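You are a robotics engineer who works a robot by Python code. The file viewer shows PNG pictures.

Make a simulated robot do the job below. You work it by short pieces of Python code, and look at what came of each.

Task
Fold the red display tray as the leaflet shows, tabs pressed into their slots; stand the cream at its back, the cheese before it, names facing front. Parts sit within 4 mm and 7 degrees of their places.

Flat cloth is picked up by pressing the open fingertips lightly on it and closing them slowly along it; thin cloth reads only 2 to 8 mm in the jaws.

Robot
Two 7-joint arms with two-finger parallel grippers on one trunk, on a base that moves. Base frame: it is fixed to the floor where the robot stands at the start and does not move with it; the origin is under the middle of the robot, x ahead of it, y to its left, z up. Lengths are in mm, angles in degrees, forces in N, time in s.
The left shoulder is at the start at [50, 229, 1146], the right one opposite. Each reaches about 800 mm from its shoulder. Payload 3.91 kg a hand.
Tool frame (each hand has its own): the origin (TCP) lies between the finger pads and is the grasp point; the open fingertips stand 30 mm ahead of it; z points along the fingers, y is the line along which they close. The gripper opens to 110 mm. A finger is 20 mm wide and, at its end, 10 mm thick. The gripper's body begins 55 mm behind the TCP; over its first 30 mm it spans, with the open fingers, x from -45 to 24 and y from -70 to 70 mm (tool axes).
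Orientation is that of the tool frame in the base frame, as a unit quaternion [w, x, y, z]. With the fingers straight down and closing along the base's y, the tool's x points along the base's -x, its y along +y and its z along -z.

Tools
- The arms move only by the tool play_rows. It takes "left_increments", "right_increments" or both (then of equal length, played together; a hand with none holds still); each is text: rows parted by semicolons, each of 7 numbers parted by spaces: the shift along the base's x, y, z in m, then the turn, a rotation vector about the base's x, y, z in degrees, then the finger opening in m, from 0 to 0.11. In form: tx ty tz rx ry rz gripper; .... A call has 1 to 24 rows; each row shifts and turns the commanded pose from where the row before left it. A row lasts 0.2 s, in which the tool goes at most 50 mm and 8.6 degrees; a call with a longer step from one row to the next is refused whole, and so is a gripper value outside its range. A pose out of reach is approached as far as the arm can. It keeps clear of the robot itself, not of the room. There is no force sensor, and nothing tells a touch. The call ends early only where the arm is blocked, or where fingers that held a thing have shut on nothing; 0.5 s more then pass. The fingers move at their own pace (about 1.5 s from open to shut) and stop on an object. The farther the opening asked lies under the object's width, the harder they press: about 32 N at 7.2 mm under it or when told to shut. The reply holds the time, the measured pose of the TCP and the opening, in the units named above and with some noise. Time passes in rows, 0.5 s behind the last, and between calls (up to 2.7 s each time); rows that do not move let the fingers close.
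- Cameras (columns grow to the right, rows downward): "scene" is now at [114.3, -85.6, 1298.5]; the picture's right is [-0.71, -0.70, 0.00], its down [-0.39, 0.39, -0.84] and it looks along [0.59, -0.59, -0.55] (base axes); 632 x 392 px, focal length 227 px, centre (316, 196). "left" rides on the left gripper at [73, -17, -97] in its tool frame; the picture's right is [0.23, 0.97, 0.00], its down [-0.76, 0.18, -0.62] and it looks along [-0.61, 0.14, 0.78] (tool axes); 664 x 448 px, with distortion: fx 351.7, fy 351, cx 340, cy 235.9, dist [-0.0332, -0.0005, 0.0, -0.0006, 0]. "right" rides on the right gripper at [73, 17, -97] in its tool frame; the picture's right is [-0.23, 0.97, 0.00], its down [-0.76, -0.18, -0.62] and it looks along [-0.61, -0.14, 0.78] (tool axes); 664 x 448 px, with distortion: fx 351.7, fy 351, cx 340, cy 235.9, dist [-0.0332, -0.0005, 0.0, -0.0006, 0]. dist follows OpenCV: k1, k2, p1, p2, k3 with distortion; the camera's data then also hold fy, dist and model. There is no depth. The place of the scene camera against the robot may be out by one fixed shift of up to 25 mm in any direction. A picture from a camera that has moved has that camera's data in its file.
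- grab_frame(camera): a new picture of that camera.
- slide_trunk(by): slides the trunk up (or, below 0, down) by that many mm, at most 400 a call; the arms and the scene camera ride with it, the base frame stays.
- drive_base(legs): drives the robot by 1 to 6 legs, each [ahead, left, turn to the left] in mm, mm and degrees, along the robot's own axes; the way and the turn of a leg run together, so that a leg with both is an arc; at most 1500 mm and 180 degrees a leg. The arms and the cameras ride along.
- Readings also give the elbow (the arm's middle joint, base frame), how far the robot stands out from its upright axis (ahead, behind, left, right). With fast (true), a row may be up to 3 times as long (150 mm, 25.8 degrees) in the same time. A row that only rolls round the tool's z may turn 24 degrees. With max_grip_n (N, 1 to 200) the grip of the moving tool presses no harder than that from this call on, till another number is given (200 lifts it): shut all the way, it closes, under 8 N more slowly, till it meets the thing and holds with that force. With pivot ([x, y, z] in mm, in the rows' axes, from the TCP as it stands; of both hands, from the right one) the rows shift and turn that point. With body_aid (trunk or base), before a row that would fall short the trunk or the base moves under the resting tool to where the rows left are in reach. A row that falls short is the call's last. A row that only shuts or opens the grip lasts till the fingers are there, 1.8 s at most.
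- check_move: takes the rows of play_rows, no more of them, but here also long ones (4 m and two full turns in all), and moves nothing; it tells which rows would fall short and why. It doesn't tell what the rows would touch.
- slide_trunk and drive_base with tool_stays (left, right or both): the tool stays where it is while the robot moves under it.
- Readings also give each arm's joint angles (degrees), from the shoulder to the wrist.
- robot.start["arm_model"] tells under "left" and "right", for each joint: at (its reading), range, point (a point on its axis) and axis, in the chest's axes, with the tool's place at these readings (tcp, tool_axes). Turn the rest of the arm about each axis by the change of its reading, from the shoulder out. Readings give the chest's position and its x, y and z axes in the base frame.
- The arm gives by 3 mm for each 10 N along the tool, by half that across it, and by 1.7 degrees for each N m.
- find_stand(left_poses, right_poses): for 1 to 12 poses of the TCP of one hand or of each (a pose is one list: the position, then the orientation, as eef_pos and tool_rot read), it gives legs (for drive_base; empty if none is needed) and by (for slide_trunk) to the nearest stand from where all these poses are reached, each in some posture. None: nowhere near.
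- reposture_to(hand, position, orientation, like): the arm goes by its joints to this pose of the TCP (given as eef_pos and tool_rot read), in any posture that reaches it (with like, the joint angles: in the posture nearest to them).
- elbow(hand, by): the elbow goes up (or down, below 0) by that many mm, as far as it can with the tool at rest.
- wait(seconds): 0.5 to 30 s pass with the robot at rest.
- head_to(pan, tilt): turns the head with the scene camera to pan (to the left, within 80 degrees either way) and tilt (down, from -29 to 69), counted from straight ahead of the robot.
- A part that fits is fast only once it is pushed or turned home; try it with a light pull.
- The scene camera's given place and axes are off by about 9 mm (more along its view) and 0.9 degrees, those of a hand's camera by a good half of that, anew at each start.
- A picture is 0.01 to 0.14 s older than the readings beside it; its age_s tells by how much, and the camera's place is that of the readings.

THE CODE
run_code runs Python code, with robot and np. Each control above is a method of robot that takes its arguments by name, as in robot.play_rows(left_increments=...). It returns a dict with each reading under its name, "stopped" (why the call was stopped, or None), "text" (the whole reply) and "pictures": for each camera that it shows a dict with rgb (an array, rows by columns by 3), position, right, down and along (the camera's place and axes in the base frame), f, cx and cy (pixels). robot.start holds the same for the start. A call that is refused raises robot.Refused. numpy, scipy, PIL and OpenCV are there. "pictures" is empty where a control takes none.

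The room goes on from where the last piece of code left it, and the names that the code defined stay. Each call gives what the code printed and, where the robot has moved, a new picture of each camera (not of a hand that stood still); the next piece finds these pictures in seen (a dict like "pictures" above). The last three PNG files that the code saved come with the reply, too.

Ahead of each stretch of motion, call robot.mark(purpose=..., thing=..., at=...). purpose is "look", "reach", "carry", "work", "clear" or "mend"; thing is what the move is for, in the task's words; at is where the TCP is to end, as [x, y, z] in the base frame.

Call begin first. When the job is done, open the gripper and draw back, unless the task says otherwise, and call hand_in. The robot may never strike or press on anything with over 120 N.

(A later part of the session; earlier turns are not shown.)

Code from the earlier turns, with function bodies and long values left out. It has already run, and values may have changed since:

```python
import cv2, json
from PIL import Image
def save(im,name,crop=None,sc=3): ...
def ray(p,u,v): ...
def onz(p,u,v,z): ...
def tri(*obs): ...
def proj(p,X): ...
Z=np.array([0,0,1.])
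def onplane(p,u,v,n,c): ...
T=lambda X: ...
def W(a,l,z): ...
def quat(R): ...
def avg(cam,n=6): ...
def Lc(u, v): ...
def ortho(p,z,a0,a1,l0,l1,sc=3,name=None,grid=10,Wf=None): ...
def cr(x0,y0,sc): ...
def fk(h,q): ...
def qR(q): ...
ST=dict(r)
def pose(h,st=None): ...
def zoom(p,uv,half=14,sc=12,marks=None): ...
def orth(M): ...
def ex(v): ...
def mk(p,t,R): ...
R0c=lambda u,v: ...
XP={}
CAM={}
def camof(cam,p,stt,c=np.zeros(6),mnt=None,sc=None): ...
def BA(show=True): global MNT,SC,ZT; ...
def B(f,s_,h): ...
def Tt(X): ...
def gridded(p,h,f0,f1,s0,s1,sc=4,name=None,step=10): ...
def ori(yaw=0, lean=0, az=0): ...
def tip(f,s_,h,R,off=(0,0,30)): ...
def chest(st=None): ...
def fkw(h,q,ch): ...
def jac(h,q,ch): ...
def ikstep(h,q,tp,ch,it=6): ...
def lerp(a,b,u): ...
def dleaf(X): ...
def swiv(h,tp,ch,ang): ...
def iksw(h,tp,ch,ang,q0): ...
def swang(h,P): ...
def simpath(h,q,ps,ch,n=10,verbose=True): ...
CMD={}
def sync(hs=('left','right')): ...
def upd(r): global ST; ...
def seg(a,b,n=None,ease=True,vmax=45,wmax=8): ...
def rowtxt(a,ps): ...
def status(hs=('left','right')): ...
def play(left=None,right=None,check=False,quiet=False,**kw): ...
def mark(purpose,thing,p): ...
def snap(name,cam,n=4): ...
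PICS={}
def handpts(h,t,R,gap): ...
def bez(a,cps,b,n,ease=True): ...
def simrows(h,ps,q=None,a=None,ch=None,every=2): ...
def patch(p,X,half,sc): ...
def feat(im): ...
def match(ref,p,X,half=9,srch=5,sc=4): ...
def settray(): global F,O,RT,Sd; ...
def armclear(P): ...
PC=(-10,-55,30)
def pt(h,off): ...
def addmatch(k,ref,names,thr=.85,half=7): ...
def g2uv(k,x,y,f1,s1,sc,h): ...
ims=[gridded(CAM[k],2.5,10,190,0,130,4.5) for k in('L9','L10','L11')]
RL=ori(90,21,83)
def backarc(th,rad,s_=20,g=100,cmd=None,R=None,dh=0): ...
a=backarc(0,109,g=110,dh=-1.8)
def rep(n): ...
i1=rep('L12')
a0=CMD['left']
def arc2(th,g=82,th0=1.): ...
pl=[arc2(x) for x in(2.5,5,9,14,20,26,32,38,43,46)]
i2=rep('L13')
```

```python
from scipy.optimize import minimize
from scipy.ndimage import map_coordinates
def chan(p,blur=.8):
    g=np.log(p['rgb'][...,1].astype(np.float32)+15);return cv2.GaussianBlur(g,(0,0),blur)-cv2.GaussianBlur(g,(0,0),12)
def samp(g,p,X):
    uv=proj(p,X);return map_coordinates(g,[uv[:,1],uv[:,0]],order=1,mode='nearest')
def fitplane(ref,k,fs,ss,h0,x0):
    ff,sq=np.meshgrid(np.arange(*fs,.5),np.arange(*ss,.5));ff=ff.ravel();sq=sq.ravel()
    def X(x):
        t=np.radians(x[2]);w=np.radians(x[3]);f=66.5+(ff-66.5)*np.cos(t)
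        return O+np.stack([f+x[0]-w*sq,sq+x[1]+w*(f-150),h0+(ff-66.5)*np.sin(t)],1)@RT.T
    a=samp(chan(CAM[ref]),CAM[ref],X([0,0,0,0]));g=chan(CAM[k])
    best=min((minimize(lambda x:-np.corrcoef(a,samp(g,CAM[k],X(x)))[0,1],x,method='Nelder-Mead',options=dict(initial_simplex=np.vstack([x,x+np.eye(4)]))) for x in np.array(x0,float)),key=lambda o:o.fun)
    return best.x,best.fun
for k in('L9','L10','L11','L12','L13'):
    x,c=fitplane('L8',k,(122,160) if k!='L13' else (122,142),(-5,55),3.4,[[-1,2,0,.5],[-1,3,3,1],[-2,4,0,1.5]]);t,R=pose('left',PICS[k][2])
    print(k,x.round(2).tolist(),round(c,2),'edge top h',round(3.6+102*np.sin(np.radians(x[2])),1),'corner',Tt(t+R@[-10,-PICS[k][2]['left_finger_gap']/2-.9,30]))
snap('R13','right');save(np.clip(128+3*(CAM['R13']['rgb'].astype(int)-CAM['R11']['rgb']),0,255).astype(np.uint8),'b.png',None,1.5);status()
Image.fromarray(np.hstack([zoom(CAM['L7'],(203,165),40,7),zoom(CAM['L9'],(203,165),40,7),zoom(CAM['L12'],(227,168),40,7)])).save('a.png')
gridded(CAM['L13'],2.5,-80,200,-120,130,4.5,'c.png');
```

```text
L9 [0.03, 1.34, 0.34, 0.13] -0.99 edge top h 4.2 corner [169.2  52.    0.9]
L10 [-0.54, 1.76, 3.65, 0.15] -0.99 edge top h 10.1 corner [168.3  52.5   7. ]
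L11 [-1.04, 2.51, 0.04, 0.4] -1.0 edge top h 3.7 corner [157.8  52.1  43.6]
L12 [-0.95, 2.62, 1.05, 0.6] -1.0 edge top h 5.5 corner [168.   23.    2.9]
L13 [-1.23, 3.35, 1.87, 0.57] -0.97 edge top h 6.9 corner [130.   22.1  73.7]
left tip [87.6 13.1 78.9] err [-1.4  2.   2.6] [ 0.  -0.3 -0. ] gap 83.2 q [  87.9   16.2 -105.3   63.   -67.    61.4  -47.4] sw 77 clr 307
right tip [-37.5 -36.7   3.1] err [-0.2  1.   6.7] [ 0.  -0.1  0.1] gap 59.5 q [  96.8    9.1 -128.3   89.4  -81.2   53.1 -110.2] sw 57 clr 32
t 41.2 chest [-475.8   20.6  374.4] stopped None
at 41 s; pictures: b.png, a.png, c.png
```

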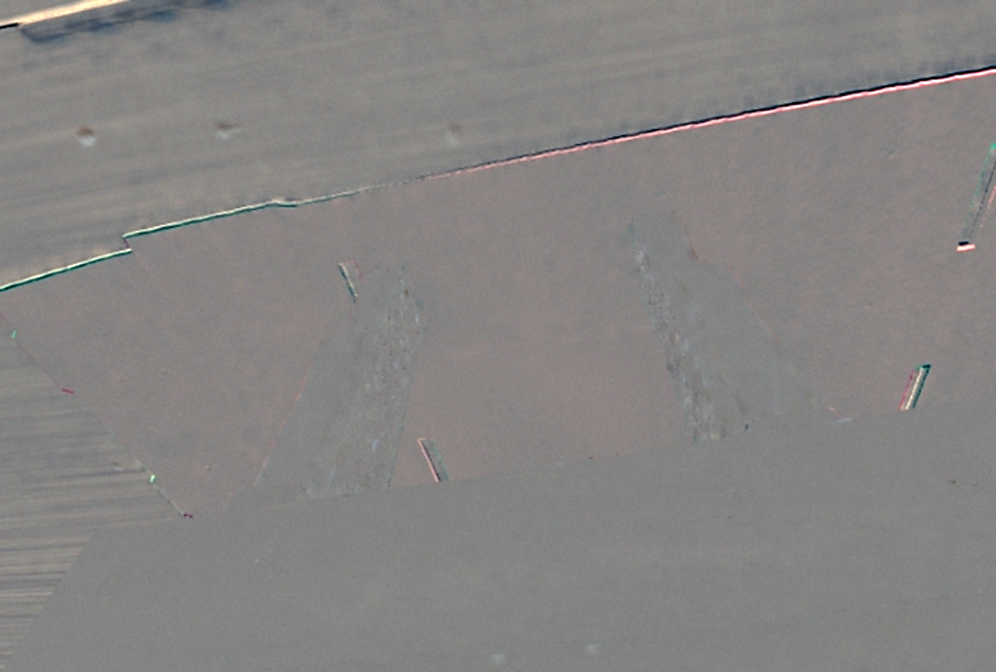

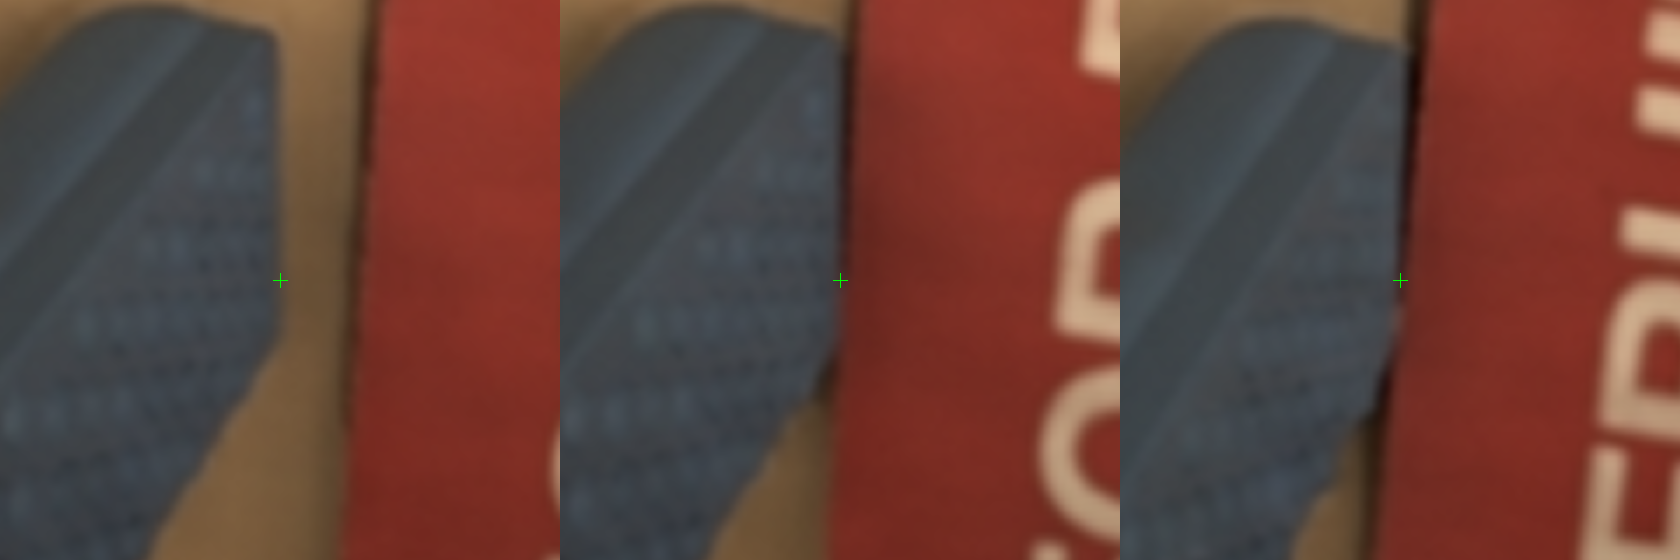

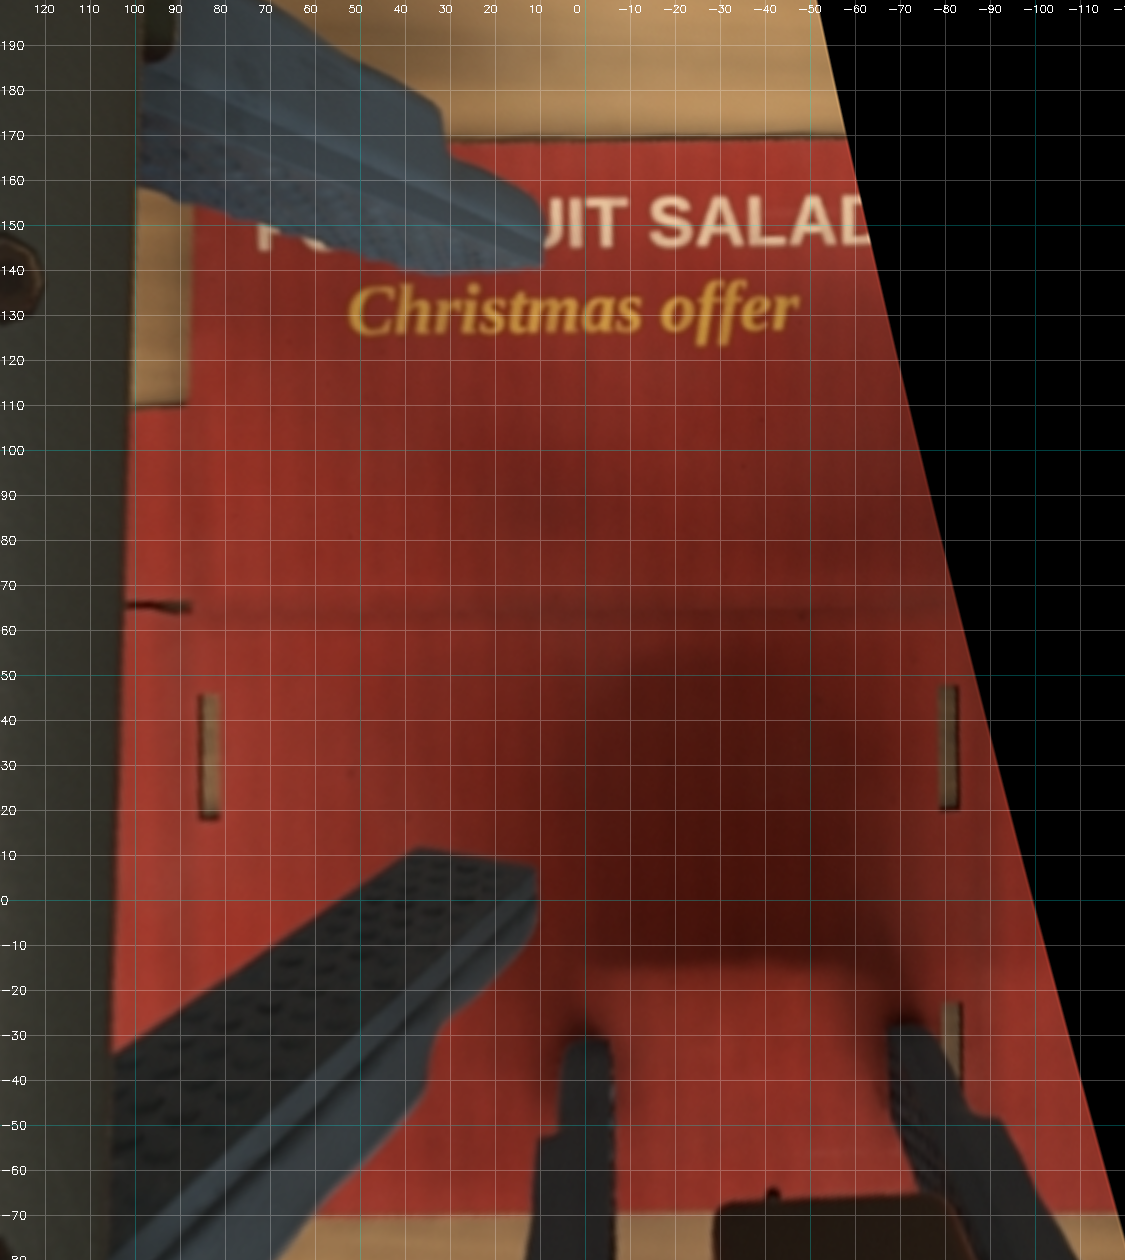

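```python
RL=ori(90,13,77)
a=backarc(0,109.5,s_=48,g=110,dh=-3.8)
pl=bez(CMD['left'],[a[0]+Z*45],a,9)
print(play(pl,check=True))
mark("mend","back panel of the red display tray",pl[-1]);play(pl);print(pt('left',PC))
play([(a[0],a[1],70)],max_grip_n=4)
ims=[rep('L14')]
a0=CMD['left']
mark("work","back panel of the red display tray",arc2(16))
for i,angs in enumerate(((2.5,5,7,8),(10,13,15,16))):
    play([arc2(x,70) for x in angs]);ims.append(rep('L15%d'%i))
    if ST['left_finger_gap']<80: break
Image.fromarray(np.hstack([i[:,150:750] for i in ims])).save('a.png')
```

```text
every row is in reach
left tip [119.3  39.5   5.5] err [-1.4  0.9  3.7] [-0.3 -0.4  0.1] gap 110.2 q [  80.     6.  -107.7   39.9  -68.9   65.3  -57.9] sw 76 clr 318
t 43.3 chest [-476.4   20.7  374.5] stopped None
[174.2  49.    0.8]
left tip [121.7  40.7   4.9] err [1.1 2.2 3.1] [ 0.1 -0.8  0.2] gap 86.4 q [  80.     5.7 -107.8   39.4  -69.2   65.   -57.8] sw 75 clr 318
t 48.5 chest [-475.7   20.7  374.4] stopped None
[164.8  50.4   1.1] 98.82596391343488 0.30359027512986203
left tip [118.6  39.2  14.1] err [-1.1  0.7 -0.1] [ 0.2 -0.  -0.1] gap 73.1 q [  81.3    6.6 -107.6   41.7  -69.    66.2  -56.6] sw 75 clr 318
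t 50.4 chest [-475.9   20.7  374.4] stopped None
[155.1  48.7  10.1] 89.5675275172289 6.107019540926703
at 50 s; pictures: scene, left, a.png
```

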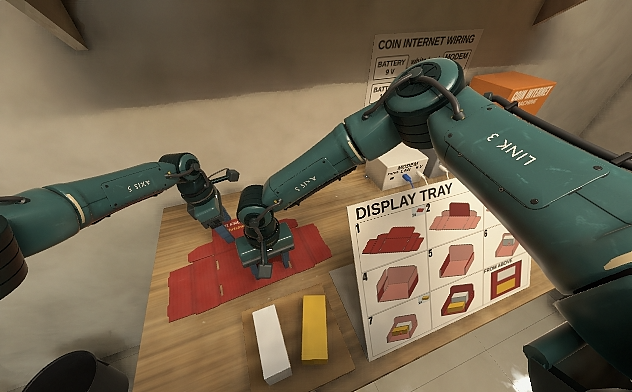

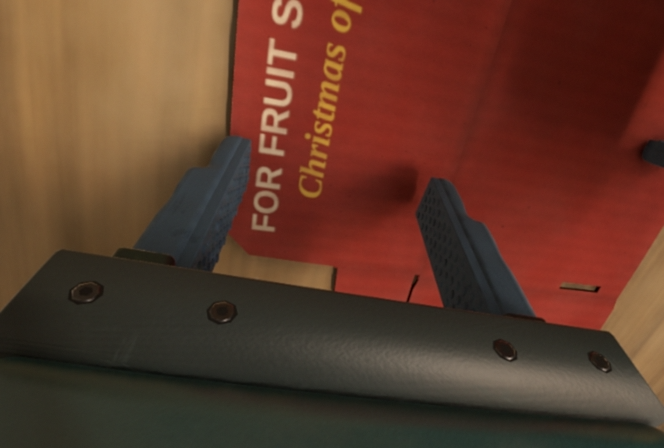

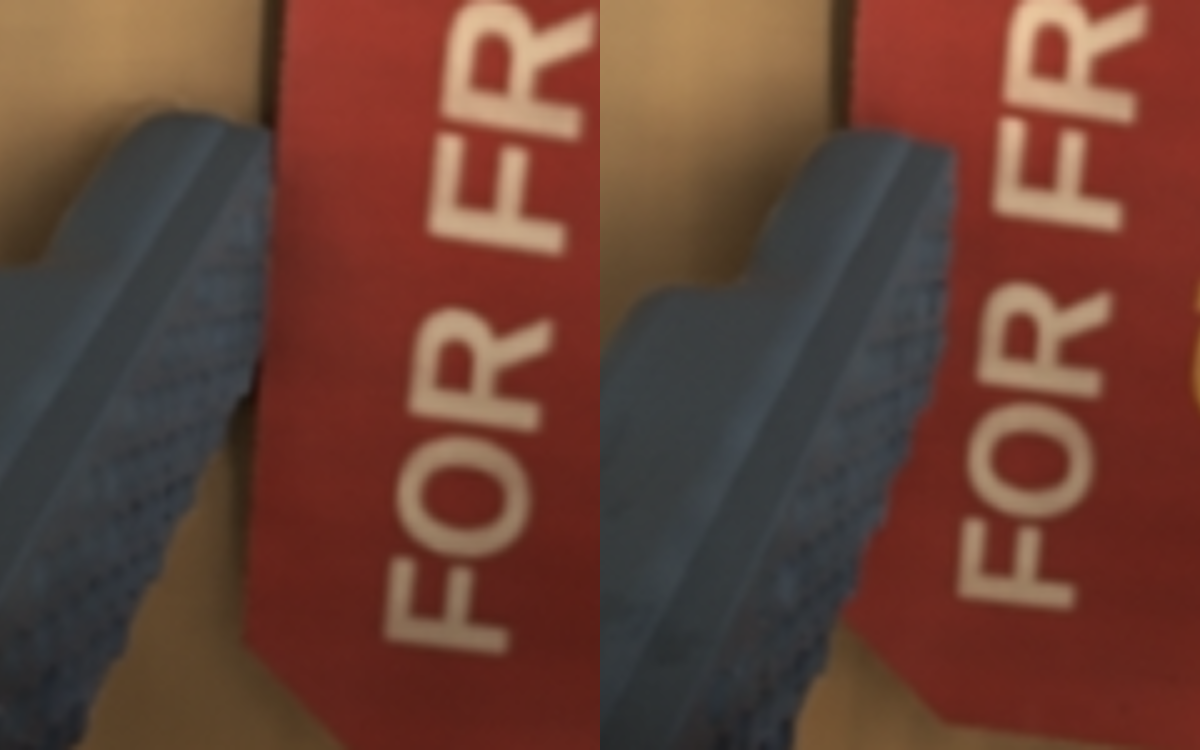

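```python
for k in('L7','L14','L150'):
    x,c=fitplane('L8',k,(122,160),(-5,55),3.4,[[-1,2,0,.5],[-3,5,1,1.5],[-4,7,0,2.5]]);t,R=pose('left',PICS[k][2])
    print(k,x.round(2).tolist(),round(c,2),'edge f',round(168.8+x[0]-np.radians(x[3])*45,1),'edge top h',round(3.6+102*np.sin(np.radians(x[2])),1),'corner',Tt(t+R@[-10,-PICS[k][2]['left_finger_gap']/2-.9,30]),Tt(t+R@[-10,PICS[k][2]['left_finger_gap']/2+.9,30]))
snap('R15','right');status()
Image.fromarray(np.hstack([zoom(CAM['L9'],(203,165),40,7),zoom(CAM['L12'],(227,168),40,7),zoom(CAM['L14'],(233,169),40,7)])).save('a.png')
gridded(CAM['R15'],2.5,-110,70,-200,100,4,'b.png');save(CAM['L14'],'c.png',(150,0,550,300),3.5)
```

```text
L7 [0.46, 0.69, -0.18, -0.04] -0.99 edge f 169.3 edge top h 3.3 corner [174.1  50.9   0.3] [62.4 51.6  5.2]
L14 [-2.99, 5.16, 1.8, 1.1] -0.99 edge f 165.0 edge top h 6.8 corner [165.7  50.4   1.1] [77.6 50.6  4.4]
L150 [-2.44, 4.97, 0.38, 1.27] -0.99 edge f 165.4 edge top h 4.3 corner [156.   48.7  10.1] [81.2 49.3 13.8]
left tip [118.6  39.2  14.1] err [-1.1  0.7 -0.1] [ 0.2 -0.  -0.1] gap 73.1 q [  81.3    6.6 -107.6   41.7  -69.    66.2  -56.6] sw 75 clr 318
right tip [-38.1 -36.5   3.1] err [-0.8  1.2  6.7] [0.1 0.1 0.2] gap 59.5 q [  96.8    9.1 -128.3   89.4  -81.2   53.2 -110.2] sw 57 clr 32
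t 50.4 chest [-475.9   20.7  374.4] stopped None
at 50 s; pictures: a.png, b.png, c.png
```

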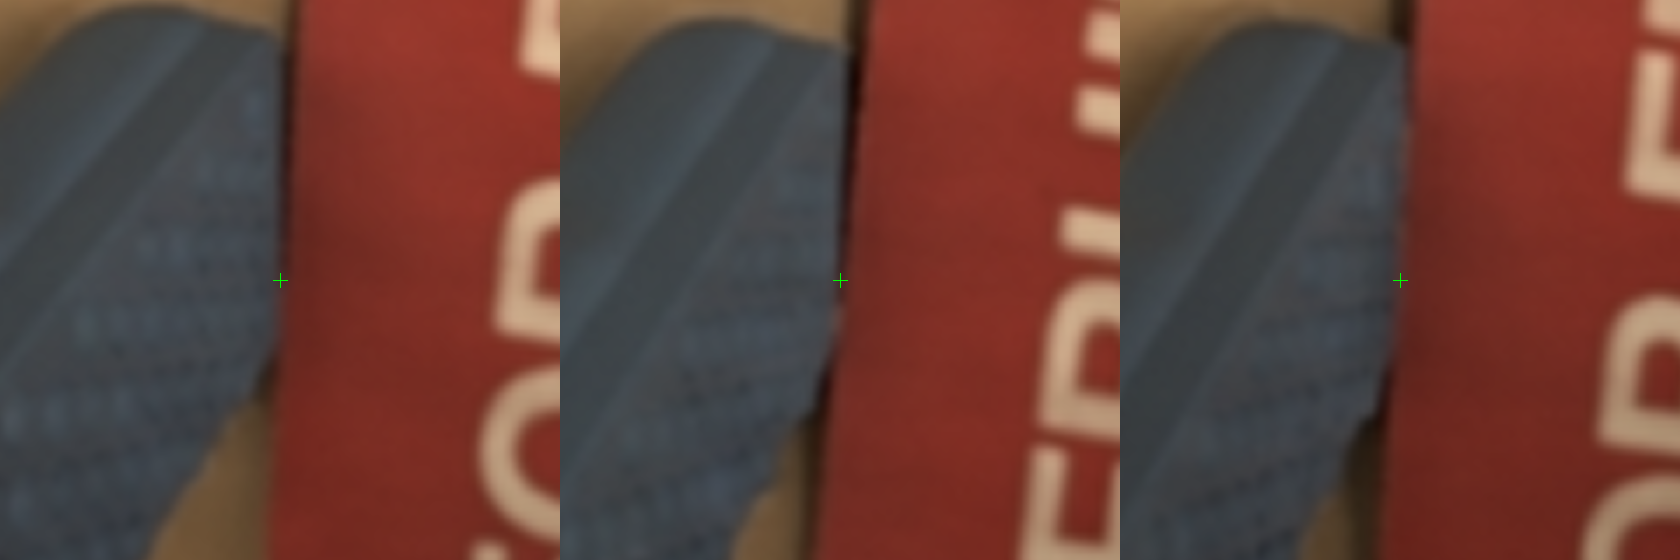

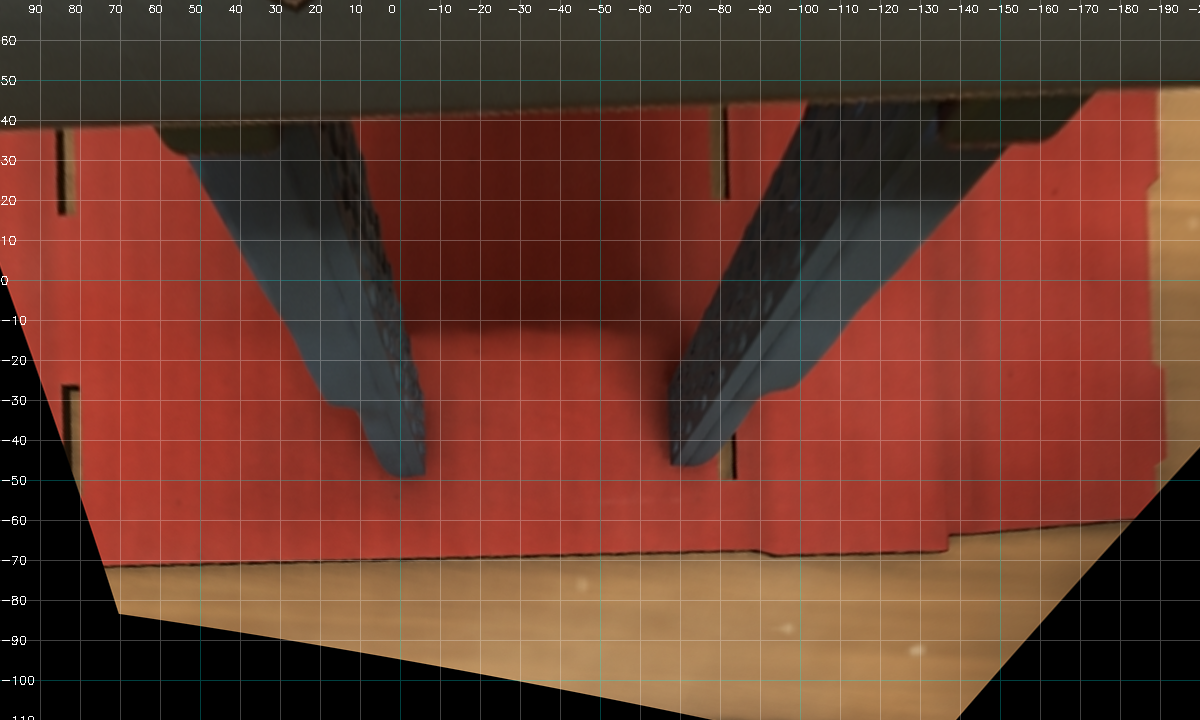

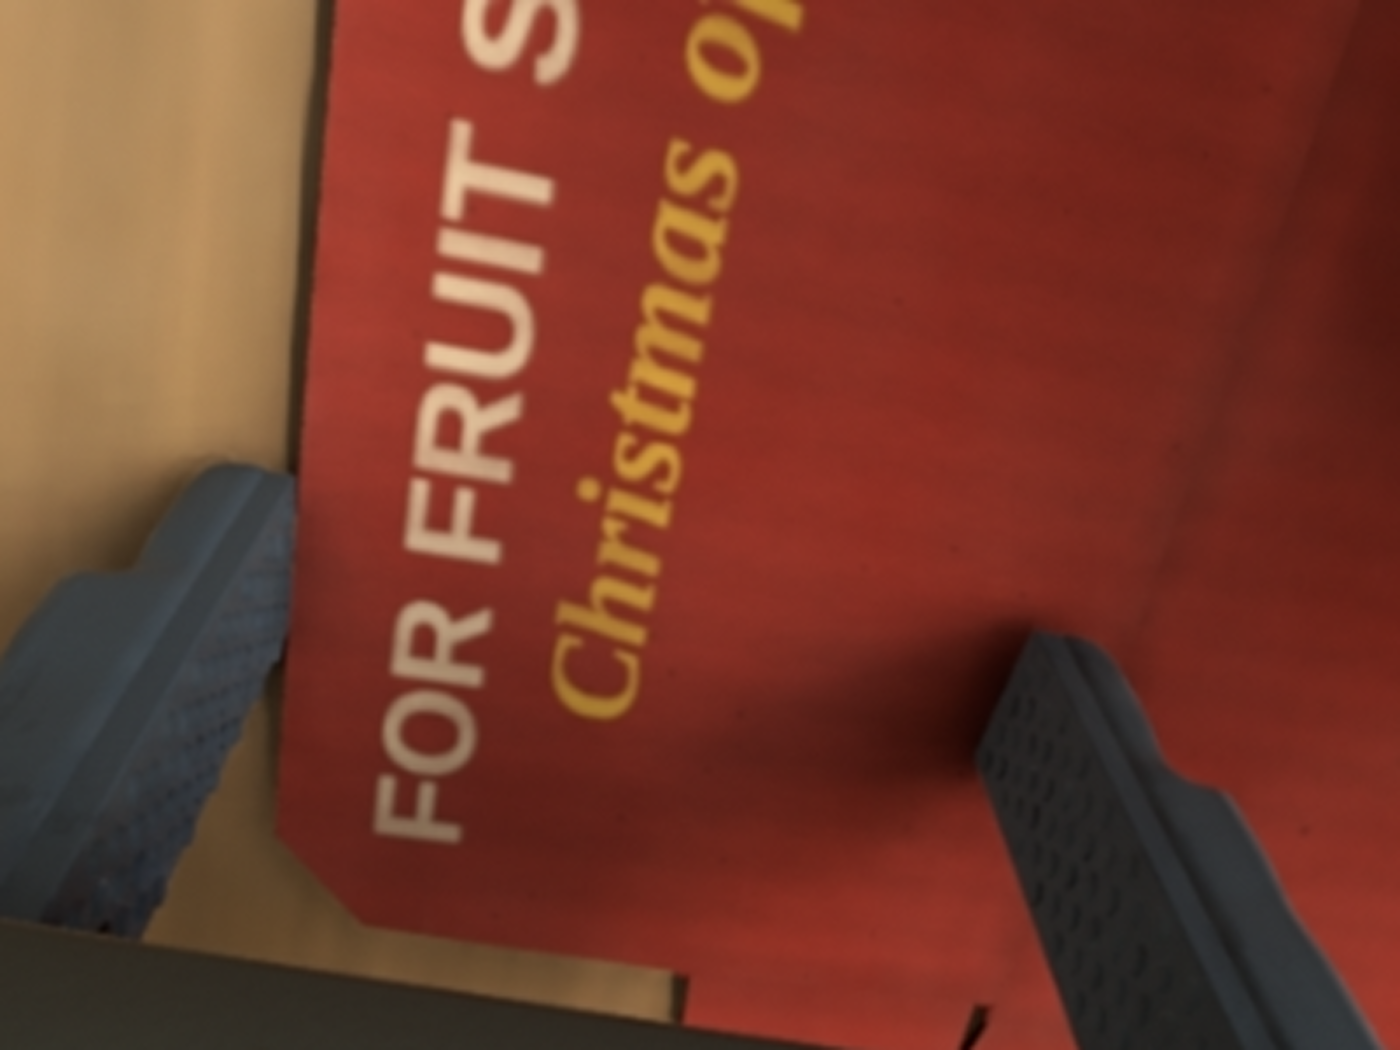

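```python
RL=ori(91,14,70)
def sp(th,itf,g=110,dh=0,s_=50):
    t=np.radians(th);r_=102.5-itf
    return (*tip(62.7+2+r_*np.cos(t),s_,-1.2-2.3+dh+r_*np.sin(t),RL,(-10,-g/2,30)),g)
a=sp(1,-5.5,dh=-.8)
up=sp(1,-5.5,dh=11)
pl=seg(CMD['left'],up,5)+seg(up,a,3)
print(play(pl,check=True))
mark("mend","back panel of the red display tray",a);play(pl,max_grip_n=200);print(pt('left',PC))
pl=[sp(1,-1.5,dh=-.5),sp(1,2),sp(1.2,3.5)]+[sp(x,3.5+.17*x) for x in(2.5,4,6,8,10,12)]
mark("work","back panel of the red display tray",pl[-1]);play(pl);i1=rep('L16');Image.fromarray(i1).save('a.png')
```

```text
every row is in reach
left tip [115.8  40.3   8.7] err [-2.4  0.4  4.1] [-0.1  0.  -0. ] gap 109.8 q [  79.6    4.9 -106.6   37.   -67.6   68.2  -58.8] sw 76 clr 319
t 52.3 chest [-476.    20.7  374.5] stopped None
[170.3  50.4   1.6]
left tip [106.3  41.6  26.2] err [1.3 1.8 2.5] [ 0.  -0.6  0.2] gap 109.8 q [  82.8    9.6 -107.3   47.5  -68.8   66.8  -52.9] sw 76 clr 321
t 54.6 chest [-475.5   20.8  374.4] stopped None
[160.8  52.   19.8] 96.69755125538886 11.450118544541938
at 55 s; pictures: scene, left, a.png
```

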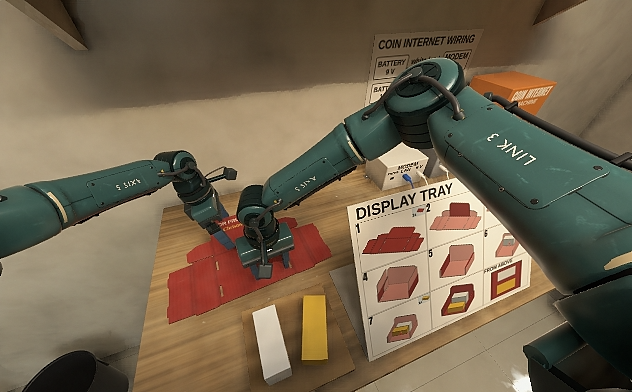

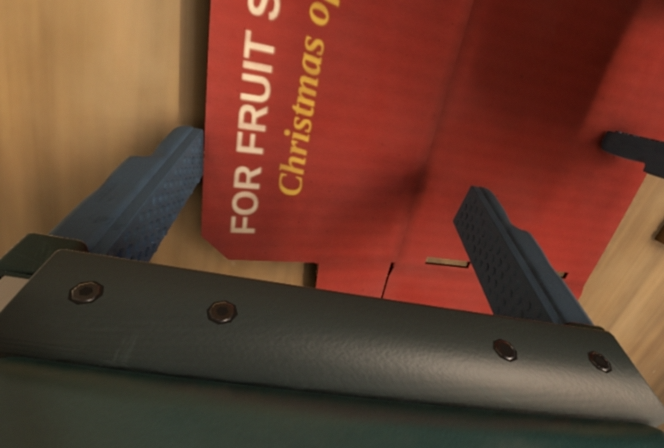

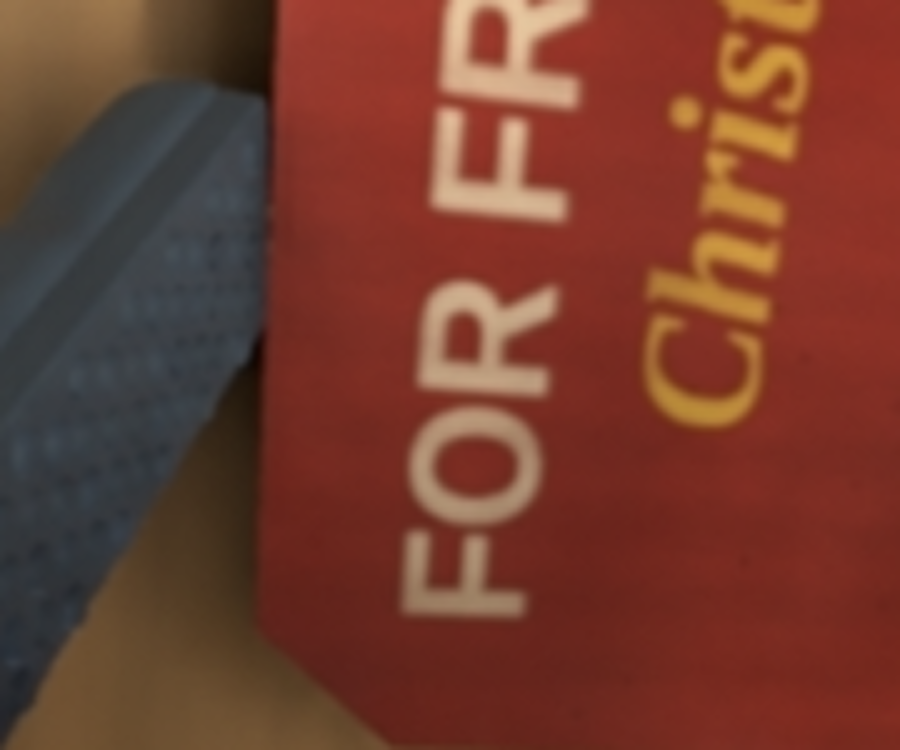

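```python
itf=lambda x:5.54+.13*(x-12)
pl=[sp(x,itf(x)) for x in(14,17,20.5,24,28,32,36,40,44,48,52,55)]
mark("work","back panel of the red display tray",pl[-1]);play(pl);i2=rep('L17');Image.fromarray(np.hstack([i1,i2])).save('a.png')
```

```text
left tip [62.5 41.6 80.5] err [-0.1  1.7  2.1] [-0.2 -0.6  0.2] gap 109.8 q [  91.7   18.3 -109.1   69.9  -69.3   65.6  -40.3] sw 74 clr 296
t 57.3 chest [-475.8   20.6  374.3] stopped None
[116.9  51.9  74. ] 89.3055119216049 55.21975489019423
at 57 s; pictures: scene, left, a.png
```

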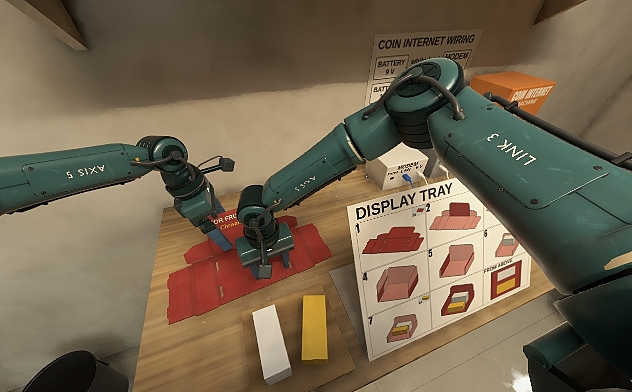

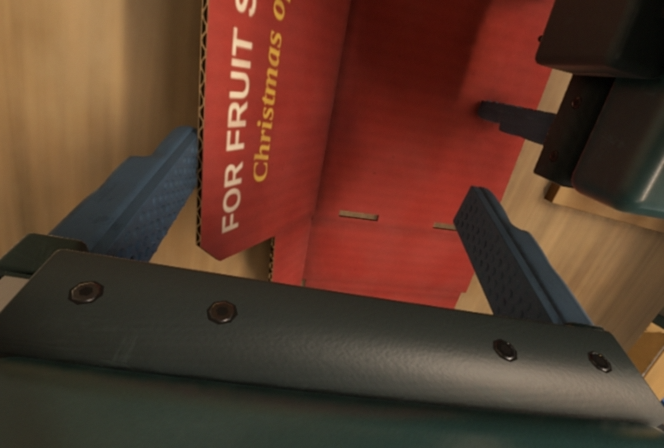

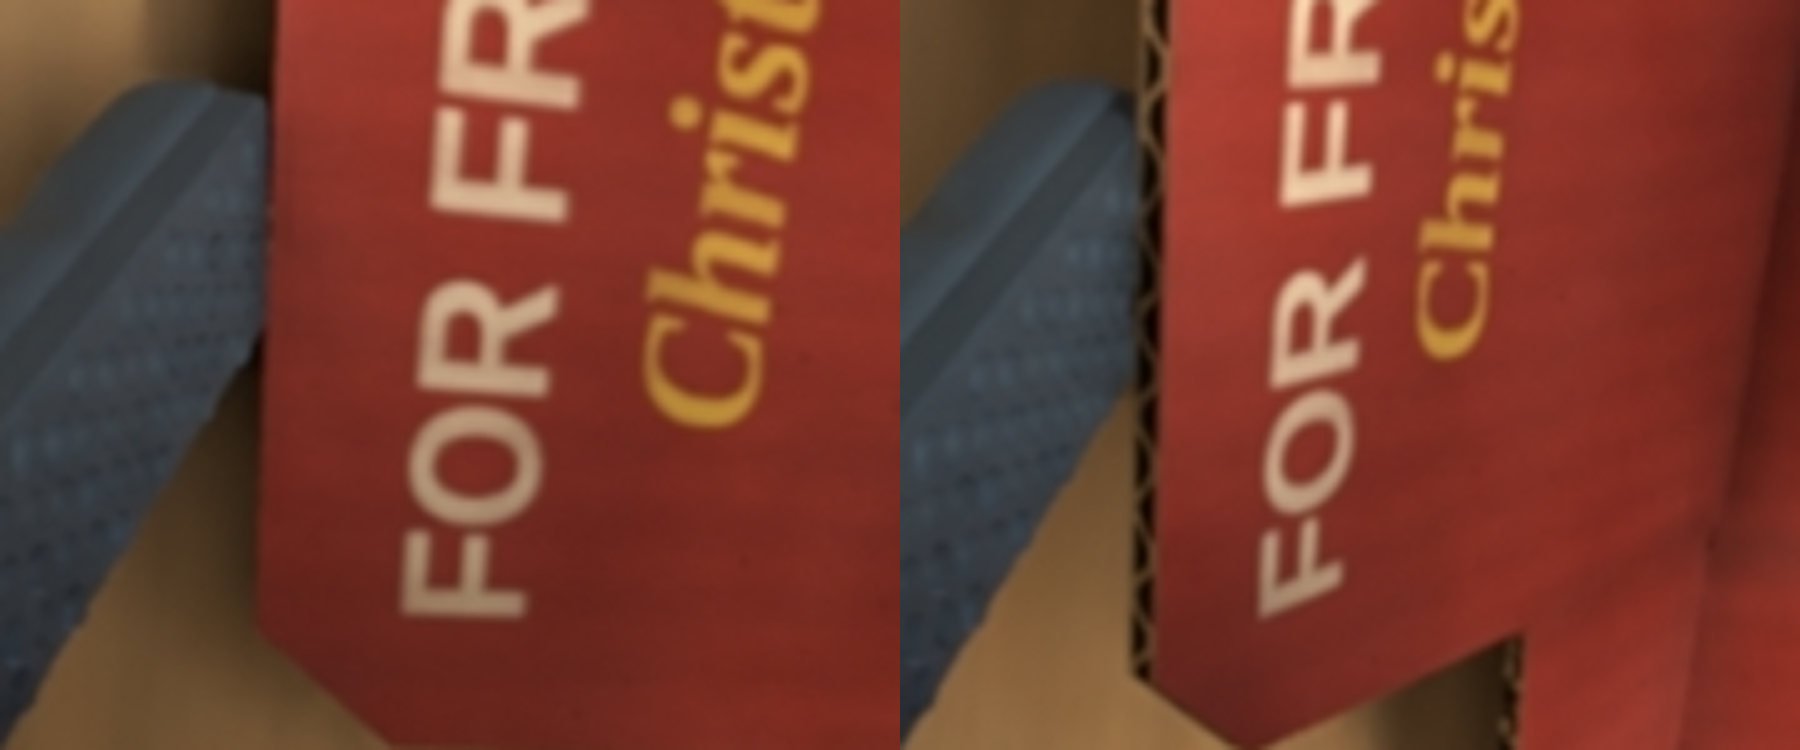

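```python
snap('R17','right');snap('S17','scene')
O0,RT0,F0,Sd0=O.copy(),RT.copy(),F.copy(),Sd.copy()
def movetray(df,ds,dw):
    global O,RT,F,Sd
    O=B(df,ds,0);RT=RT@ex([0,0,dw]);F,Sd=RT[:,0],RT[:,1]
TH=3.0
def model(back=0,ear=(0,0),side=((0,0,0),(0,0,0))):
    # outlines of the printed (inner) faces, tray frame
    out={};out['base']=[[-66.5,90,TH],[66.5,90,TH],[66.5,-90,TH],[-66.5,-90,TH]]
    b=np.radians(back);u=np.array([np.cos(b),0,np.sin(b)]);n=np.array([-np.sin(b),0,np.cos(b)]);o=np.array([66.5,0,TH/2]);y=np.array([0,1.,0])
    out['back']=[o+n*TH/2+u*a+y*c for a,c in((0,85),(46,85),(90.5,82.5),(102.5,71),(102.5,-71),(90.5,-82.5),(46,-85),(0,-85))]
    for i,sg in enumerate((1,-1)):
        for j,f_ in enumerate((35.5,-35.5)): out['slot%d%d'%(i,j)]=[[f_+a,sg*(82+c),TH] for a,c in((14,2.3),(14,-2.3),(-14,-2.3),(-14,2.3))]
        e=np.radians(ear[i]);d=sg*y*np.cos(e)+n*np.sin(e);m=-sg*y*np.sin(e)+n*np.cos(e)
        out['ear%d'%i]=[o+sg*85*y+m*TH/2+u*a+d*c for a,c in((3,0),(3.5,57),(8.5,62.3),(30,62.3),(43,38),(46,0))]
        p=np.array([0,sg*90,TH/2]);t=0
        for j,(ln,sh) in enumerate(((47.3,((68,0),(68,47.3),(-68,47.3),(-68,0))),(7.5,((64,0),(64,7.5),(-64,7.5),(-64,0))),(44.3,((63.5,0),(60.6,44.3),(48,44.3),(46,47.3),(24,47.3),(22,44.3),(-22,44.3),(-24,47.3),(-46,47.3),(-48,44.3),(-60.6,44.3),(-63.5,0))))):
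            t+=np.radians(side[i][j]);d=np.array([0,sg*np.cos(t),np.sin(t)]);m=np.array([0,-sg*np.sin(t),np.cos(t)])
            out['side%d%d'%(i,j)]=[p+m*TH/2+d*c+[a,0,0] for a,c in sh];p=p+d*ln
    return {k:np.array(v,float) for k,v in out.items()}
def overlay(k,md,name=None,crop=None,sc=2.5,only=None):
    p=CAM[k];im=cv2.resize(p['rgb'],None,fx=sc,fy=sc,interpolation=cv2.INTER_CUBIC)
    for n,v in md.items():
        if only and not n.startswith(only): continue
        v=np.vstack([v,v[:1]]);X=O+np.vstack([np.linspace(v[i],v[i+1],8) for i in range(len(v)-1)])@RT.T
        d=X-p['position'];ok=(d@p['along'])/np.linalg.norm(d,axis=1)>.5;uv=((proj(p,X)+.5)*sc*8).clip(-1e6,1e6).astype(int)
        for i in range(len(X)-1):
            if ok[i] and ok[i+1]: cv2.line(im,tuple(uv[i].tolist()),tuple(uv[i+1].tolist()),(0,255,255),1,cv2.LINE_AA,3)
    if crop: im=im[int(crop[1]*sc):int(crop[3]*sc),int(crop[0]*sc):int(crop[2]*sc)]
    if name: Image.fromarray(im).save(name)
    return im
gridded(CAM['R17'],3,-110,70,-200,100,5,'b.png');gridded(CAM['L17'],3,-110,70,-100,150,5,'c.png');
```

```text
at 57 s; pictures: b.png, c.png
```

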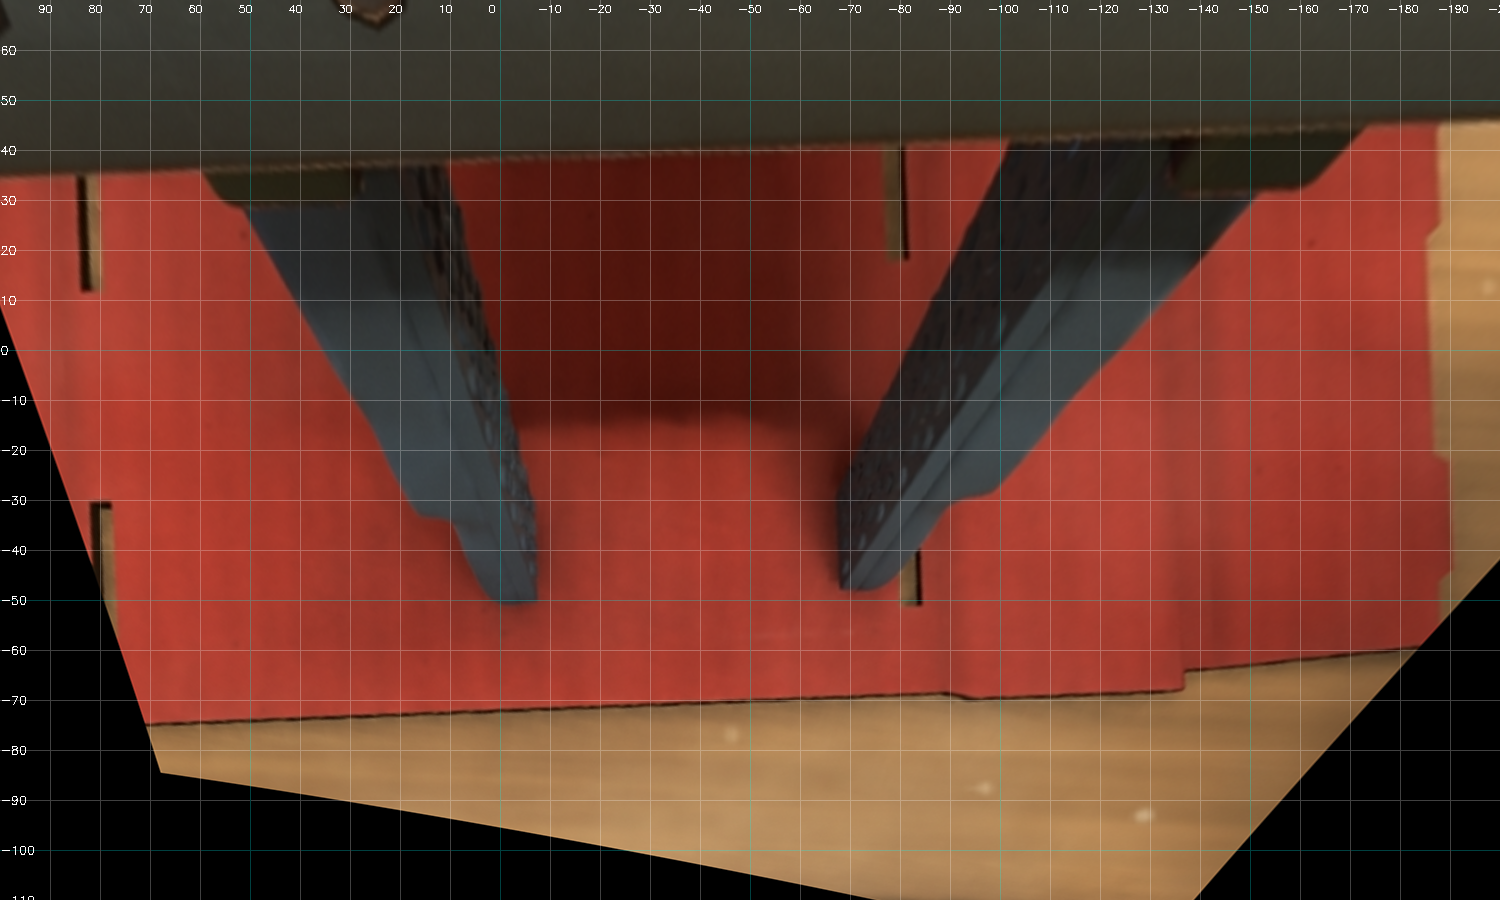

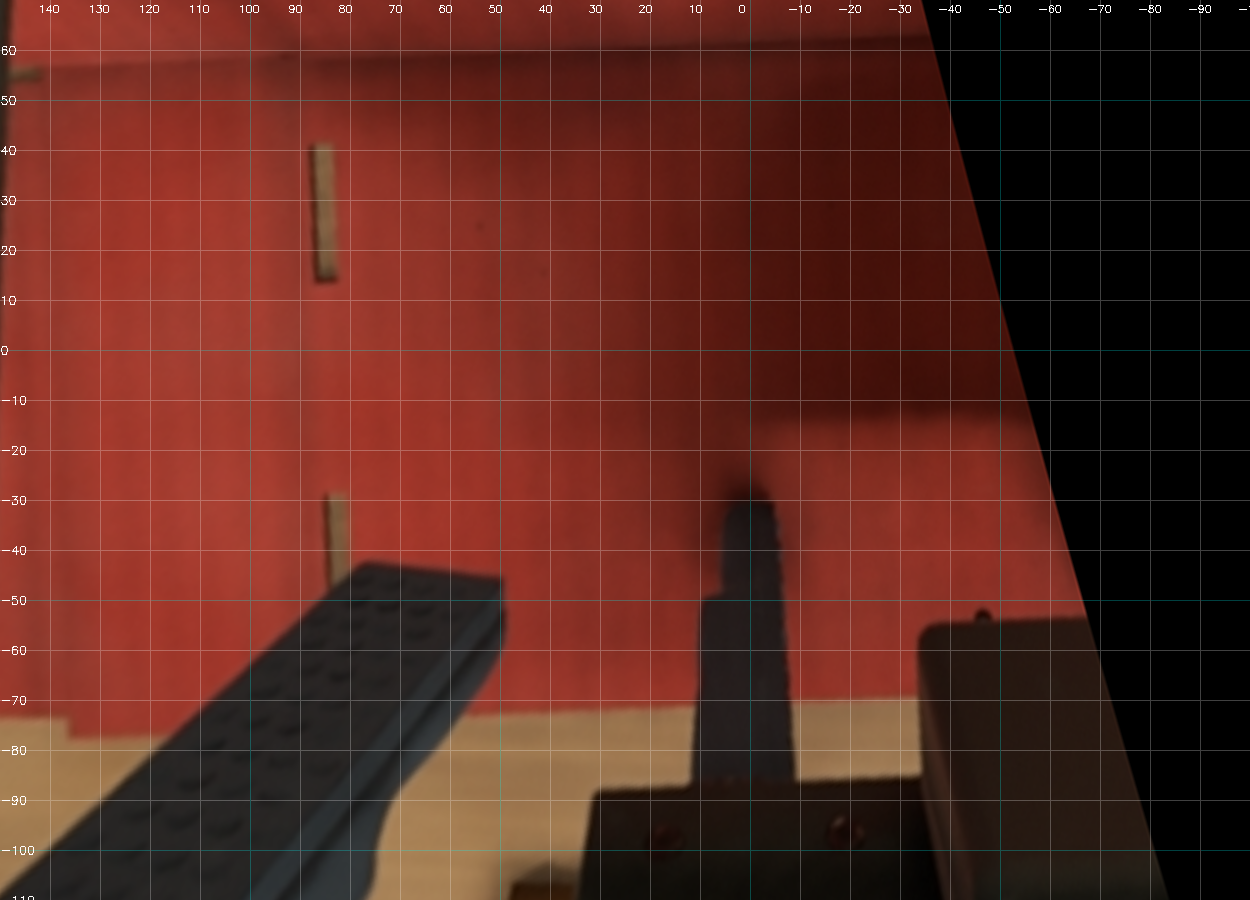

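```python
movetray(-5,1.2,2.25)
RL=ori(90,12,90)
def over(phi,g=20,rad=88,s_=52):
    t=np.radians(phi);return (*tip(66.5+rad*np.cos(t)+1.5*np.sin(t)+1,s_,1.5+rad*np.sin(t)-1.5*np.cos(t)-2,RL,(-10,-g/2,30)),g)
a=over(112);pl=seg(CMD['left'],a,9)
print(play(pl,check=True))
mark("work","back panel of the red display tray",a);play(pl);rep('L18')
b=(a[0]+F*45,a[1],64);play(seg(a,b,5));rep('L19')
overlay('L18',model(112),'a.png',(0,0,664,330));overlay('L19',model(90),'b.png',(0,0,664,330));
```

```text
every row is in reach
left tip [24.6 43.1 87. ] err [-1.4  0.9  3.3] [-0.  0. -0.] gap 20.2 q [  96.6   23.9 -113.    89.1  -78.1   58.9  -24.3] sw 71 clr 259
t 59.3 chest [-469.6   38.   374.4] stopped None
[34.7 52.9 84.9] 89.9731166838207 110.37384649156306
left tip [68.4 43.  86.3] err [-2.6  0.8  2.6] [ 0.1  0.1 -0. ] gap 64.3 q [  94.    20.5 -110.6   76.5  -74.6   62.4  -33.4] sw 72 clr 286
t 60.8 chest [-469.7   38.2  374.4] stopped None
[100.5  52.8  84.2] 90.4377328705784 67.57064122122495
at 61 s; pictures: scene, left, a.png, b.png
```

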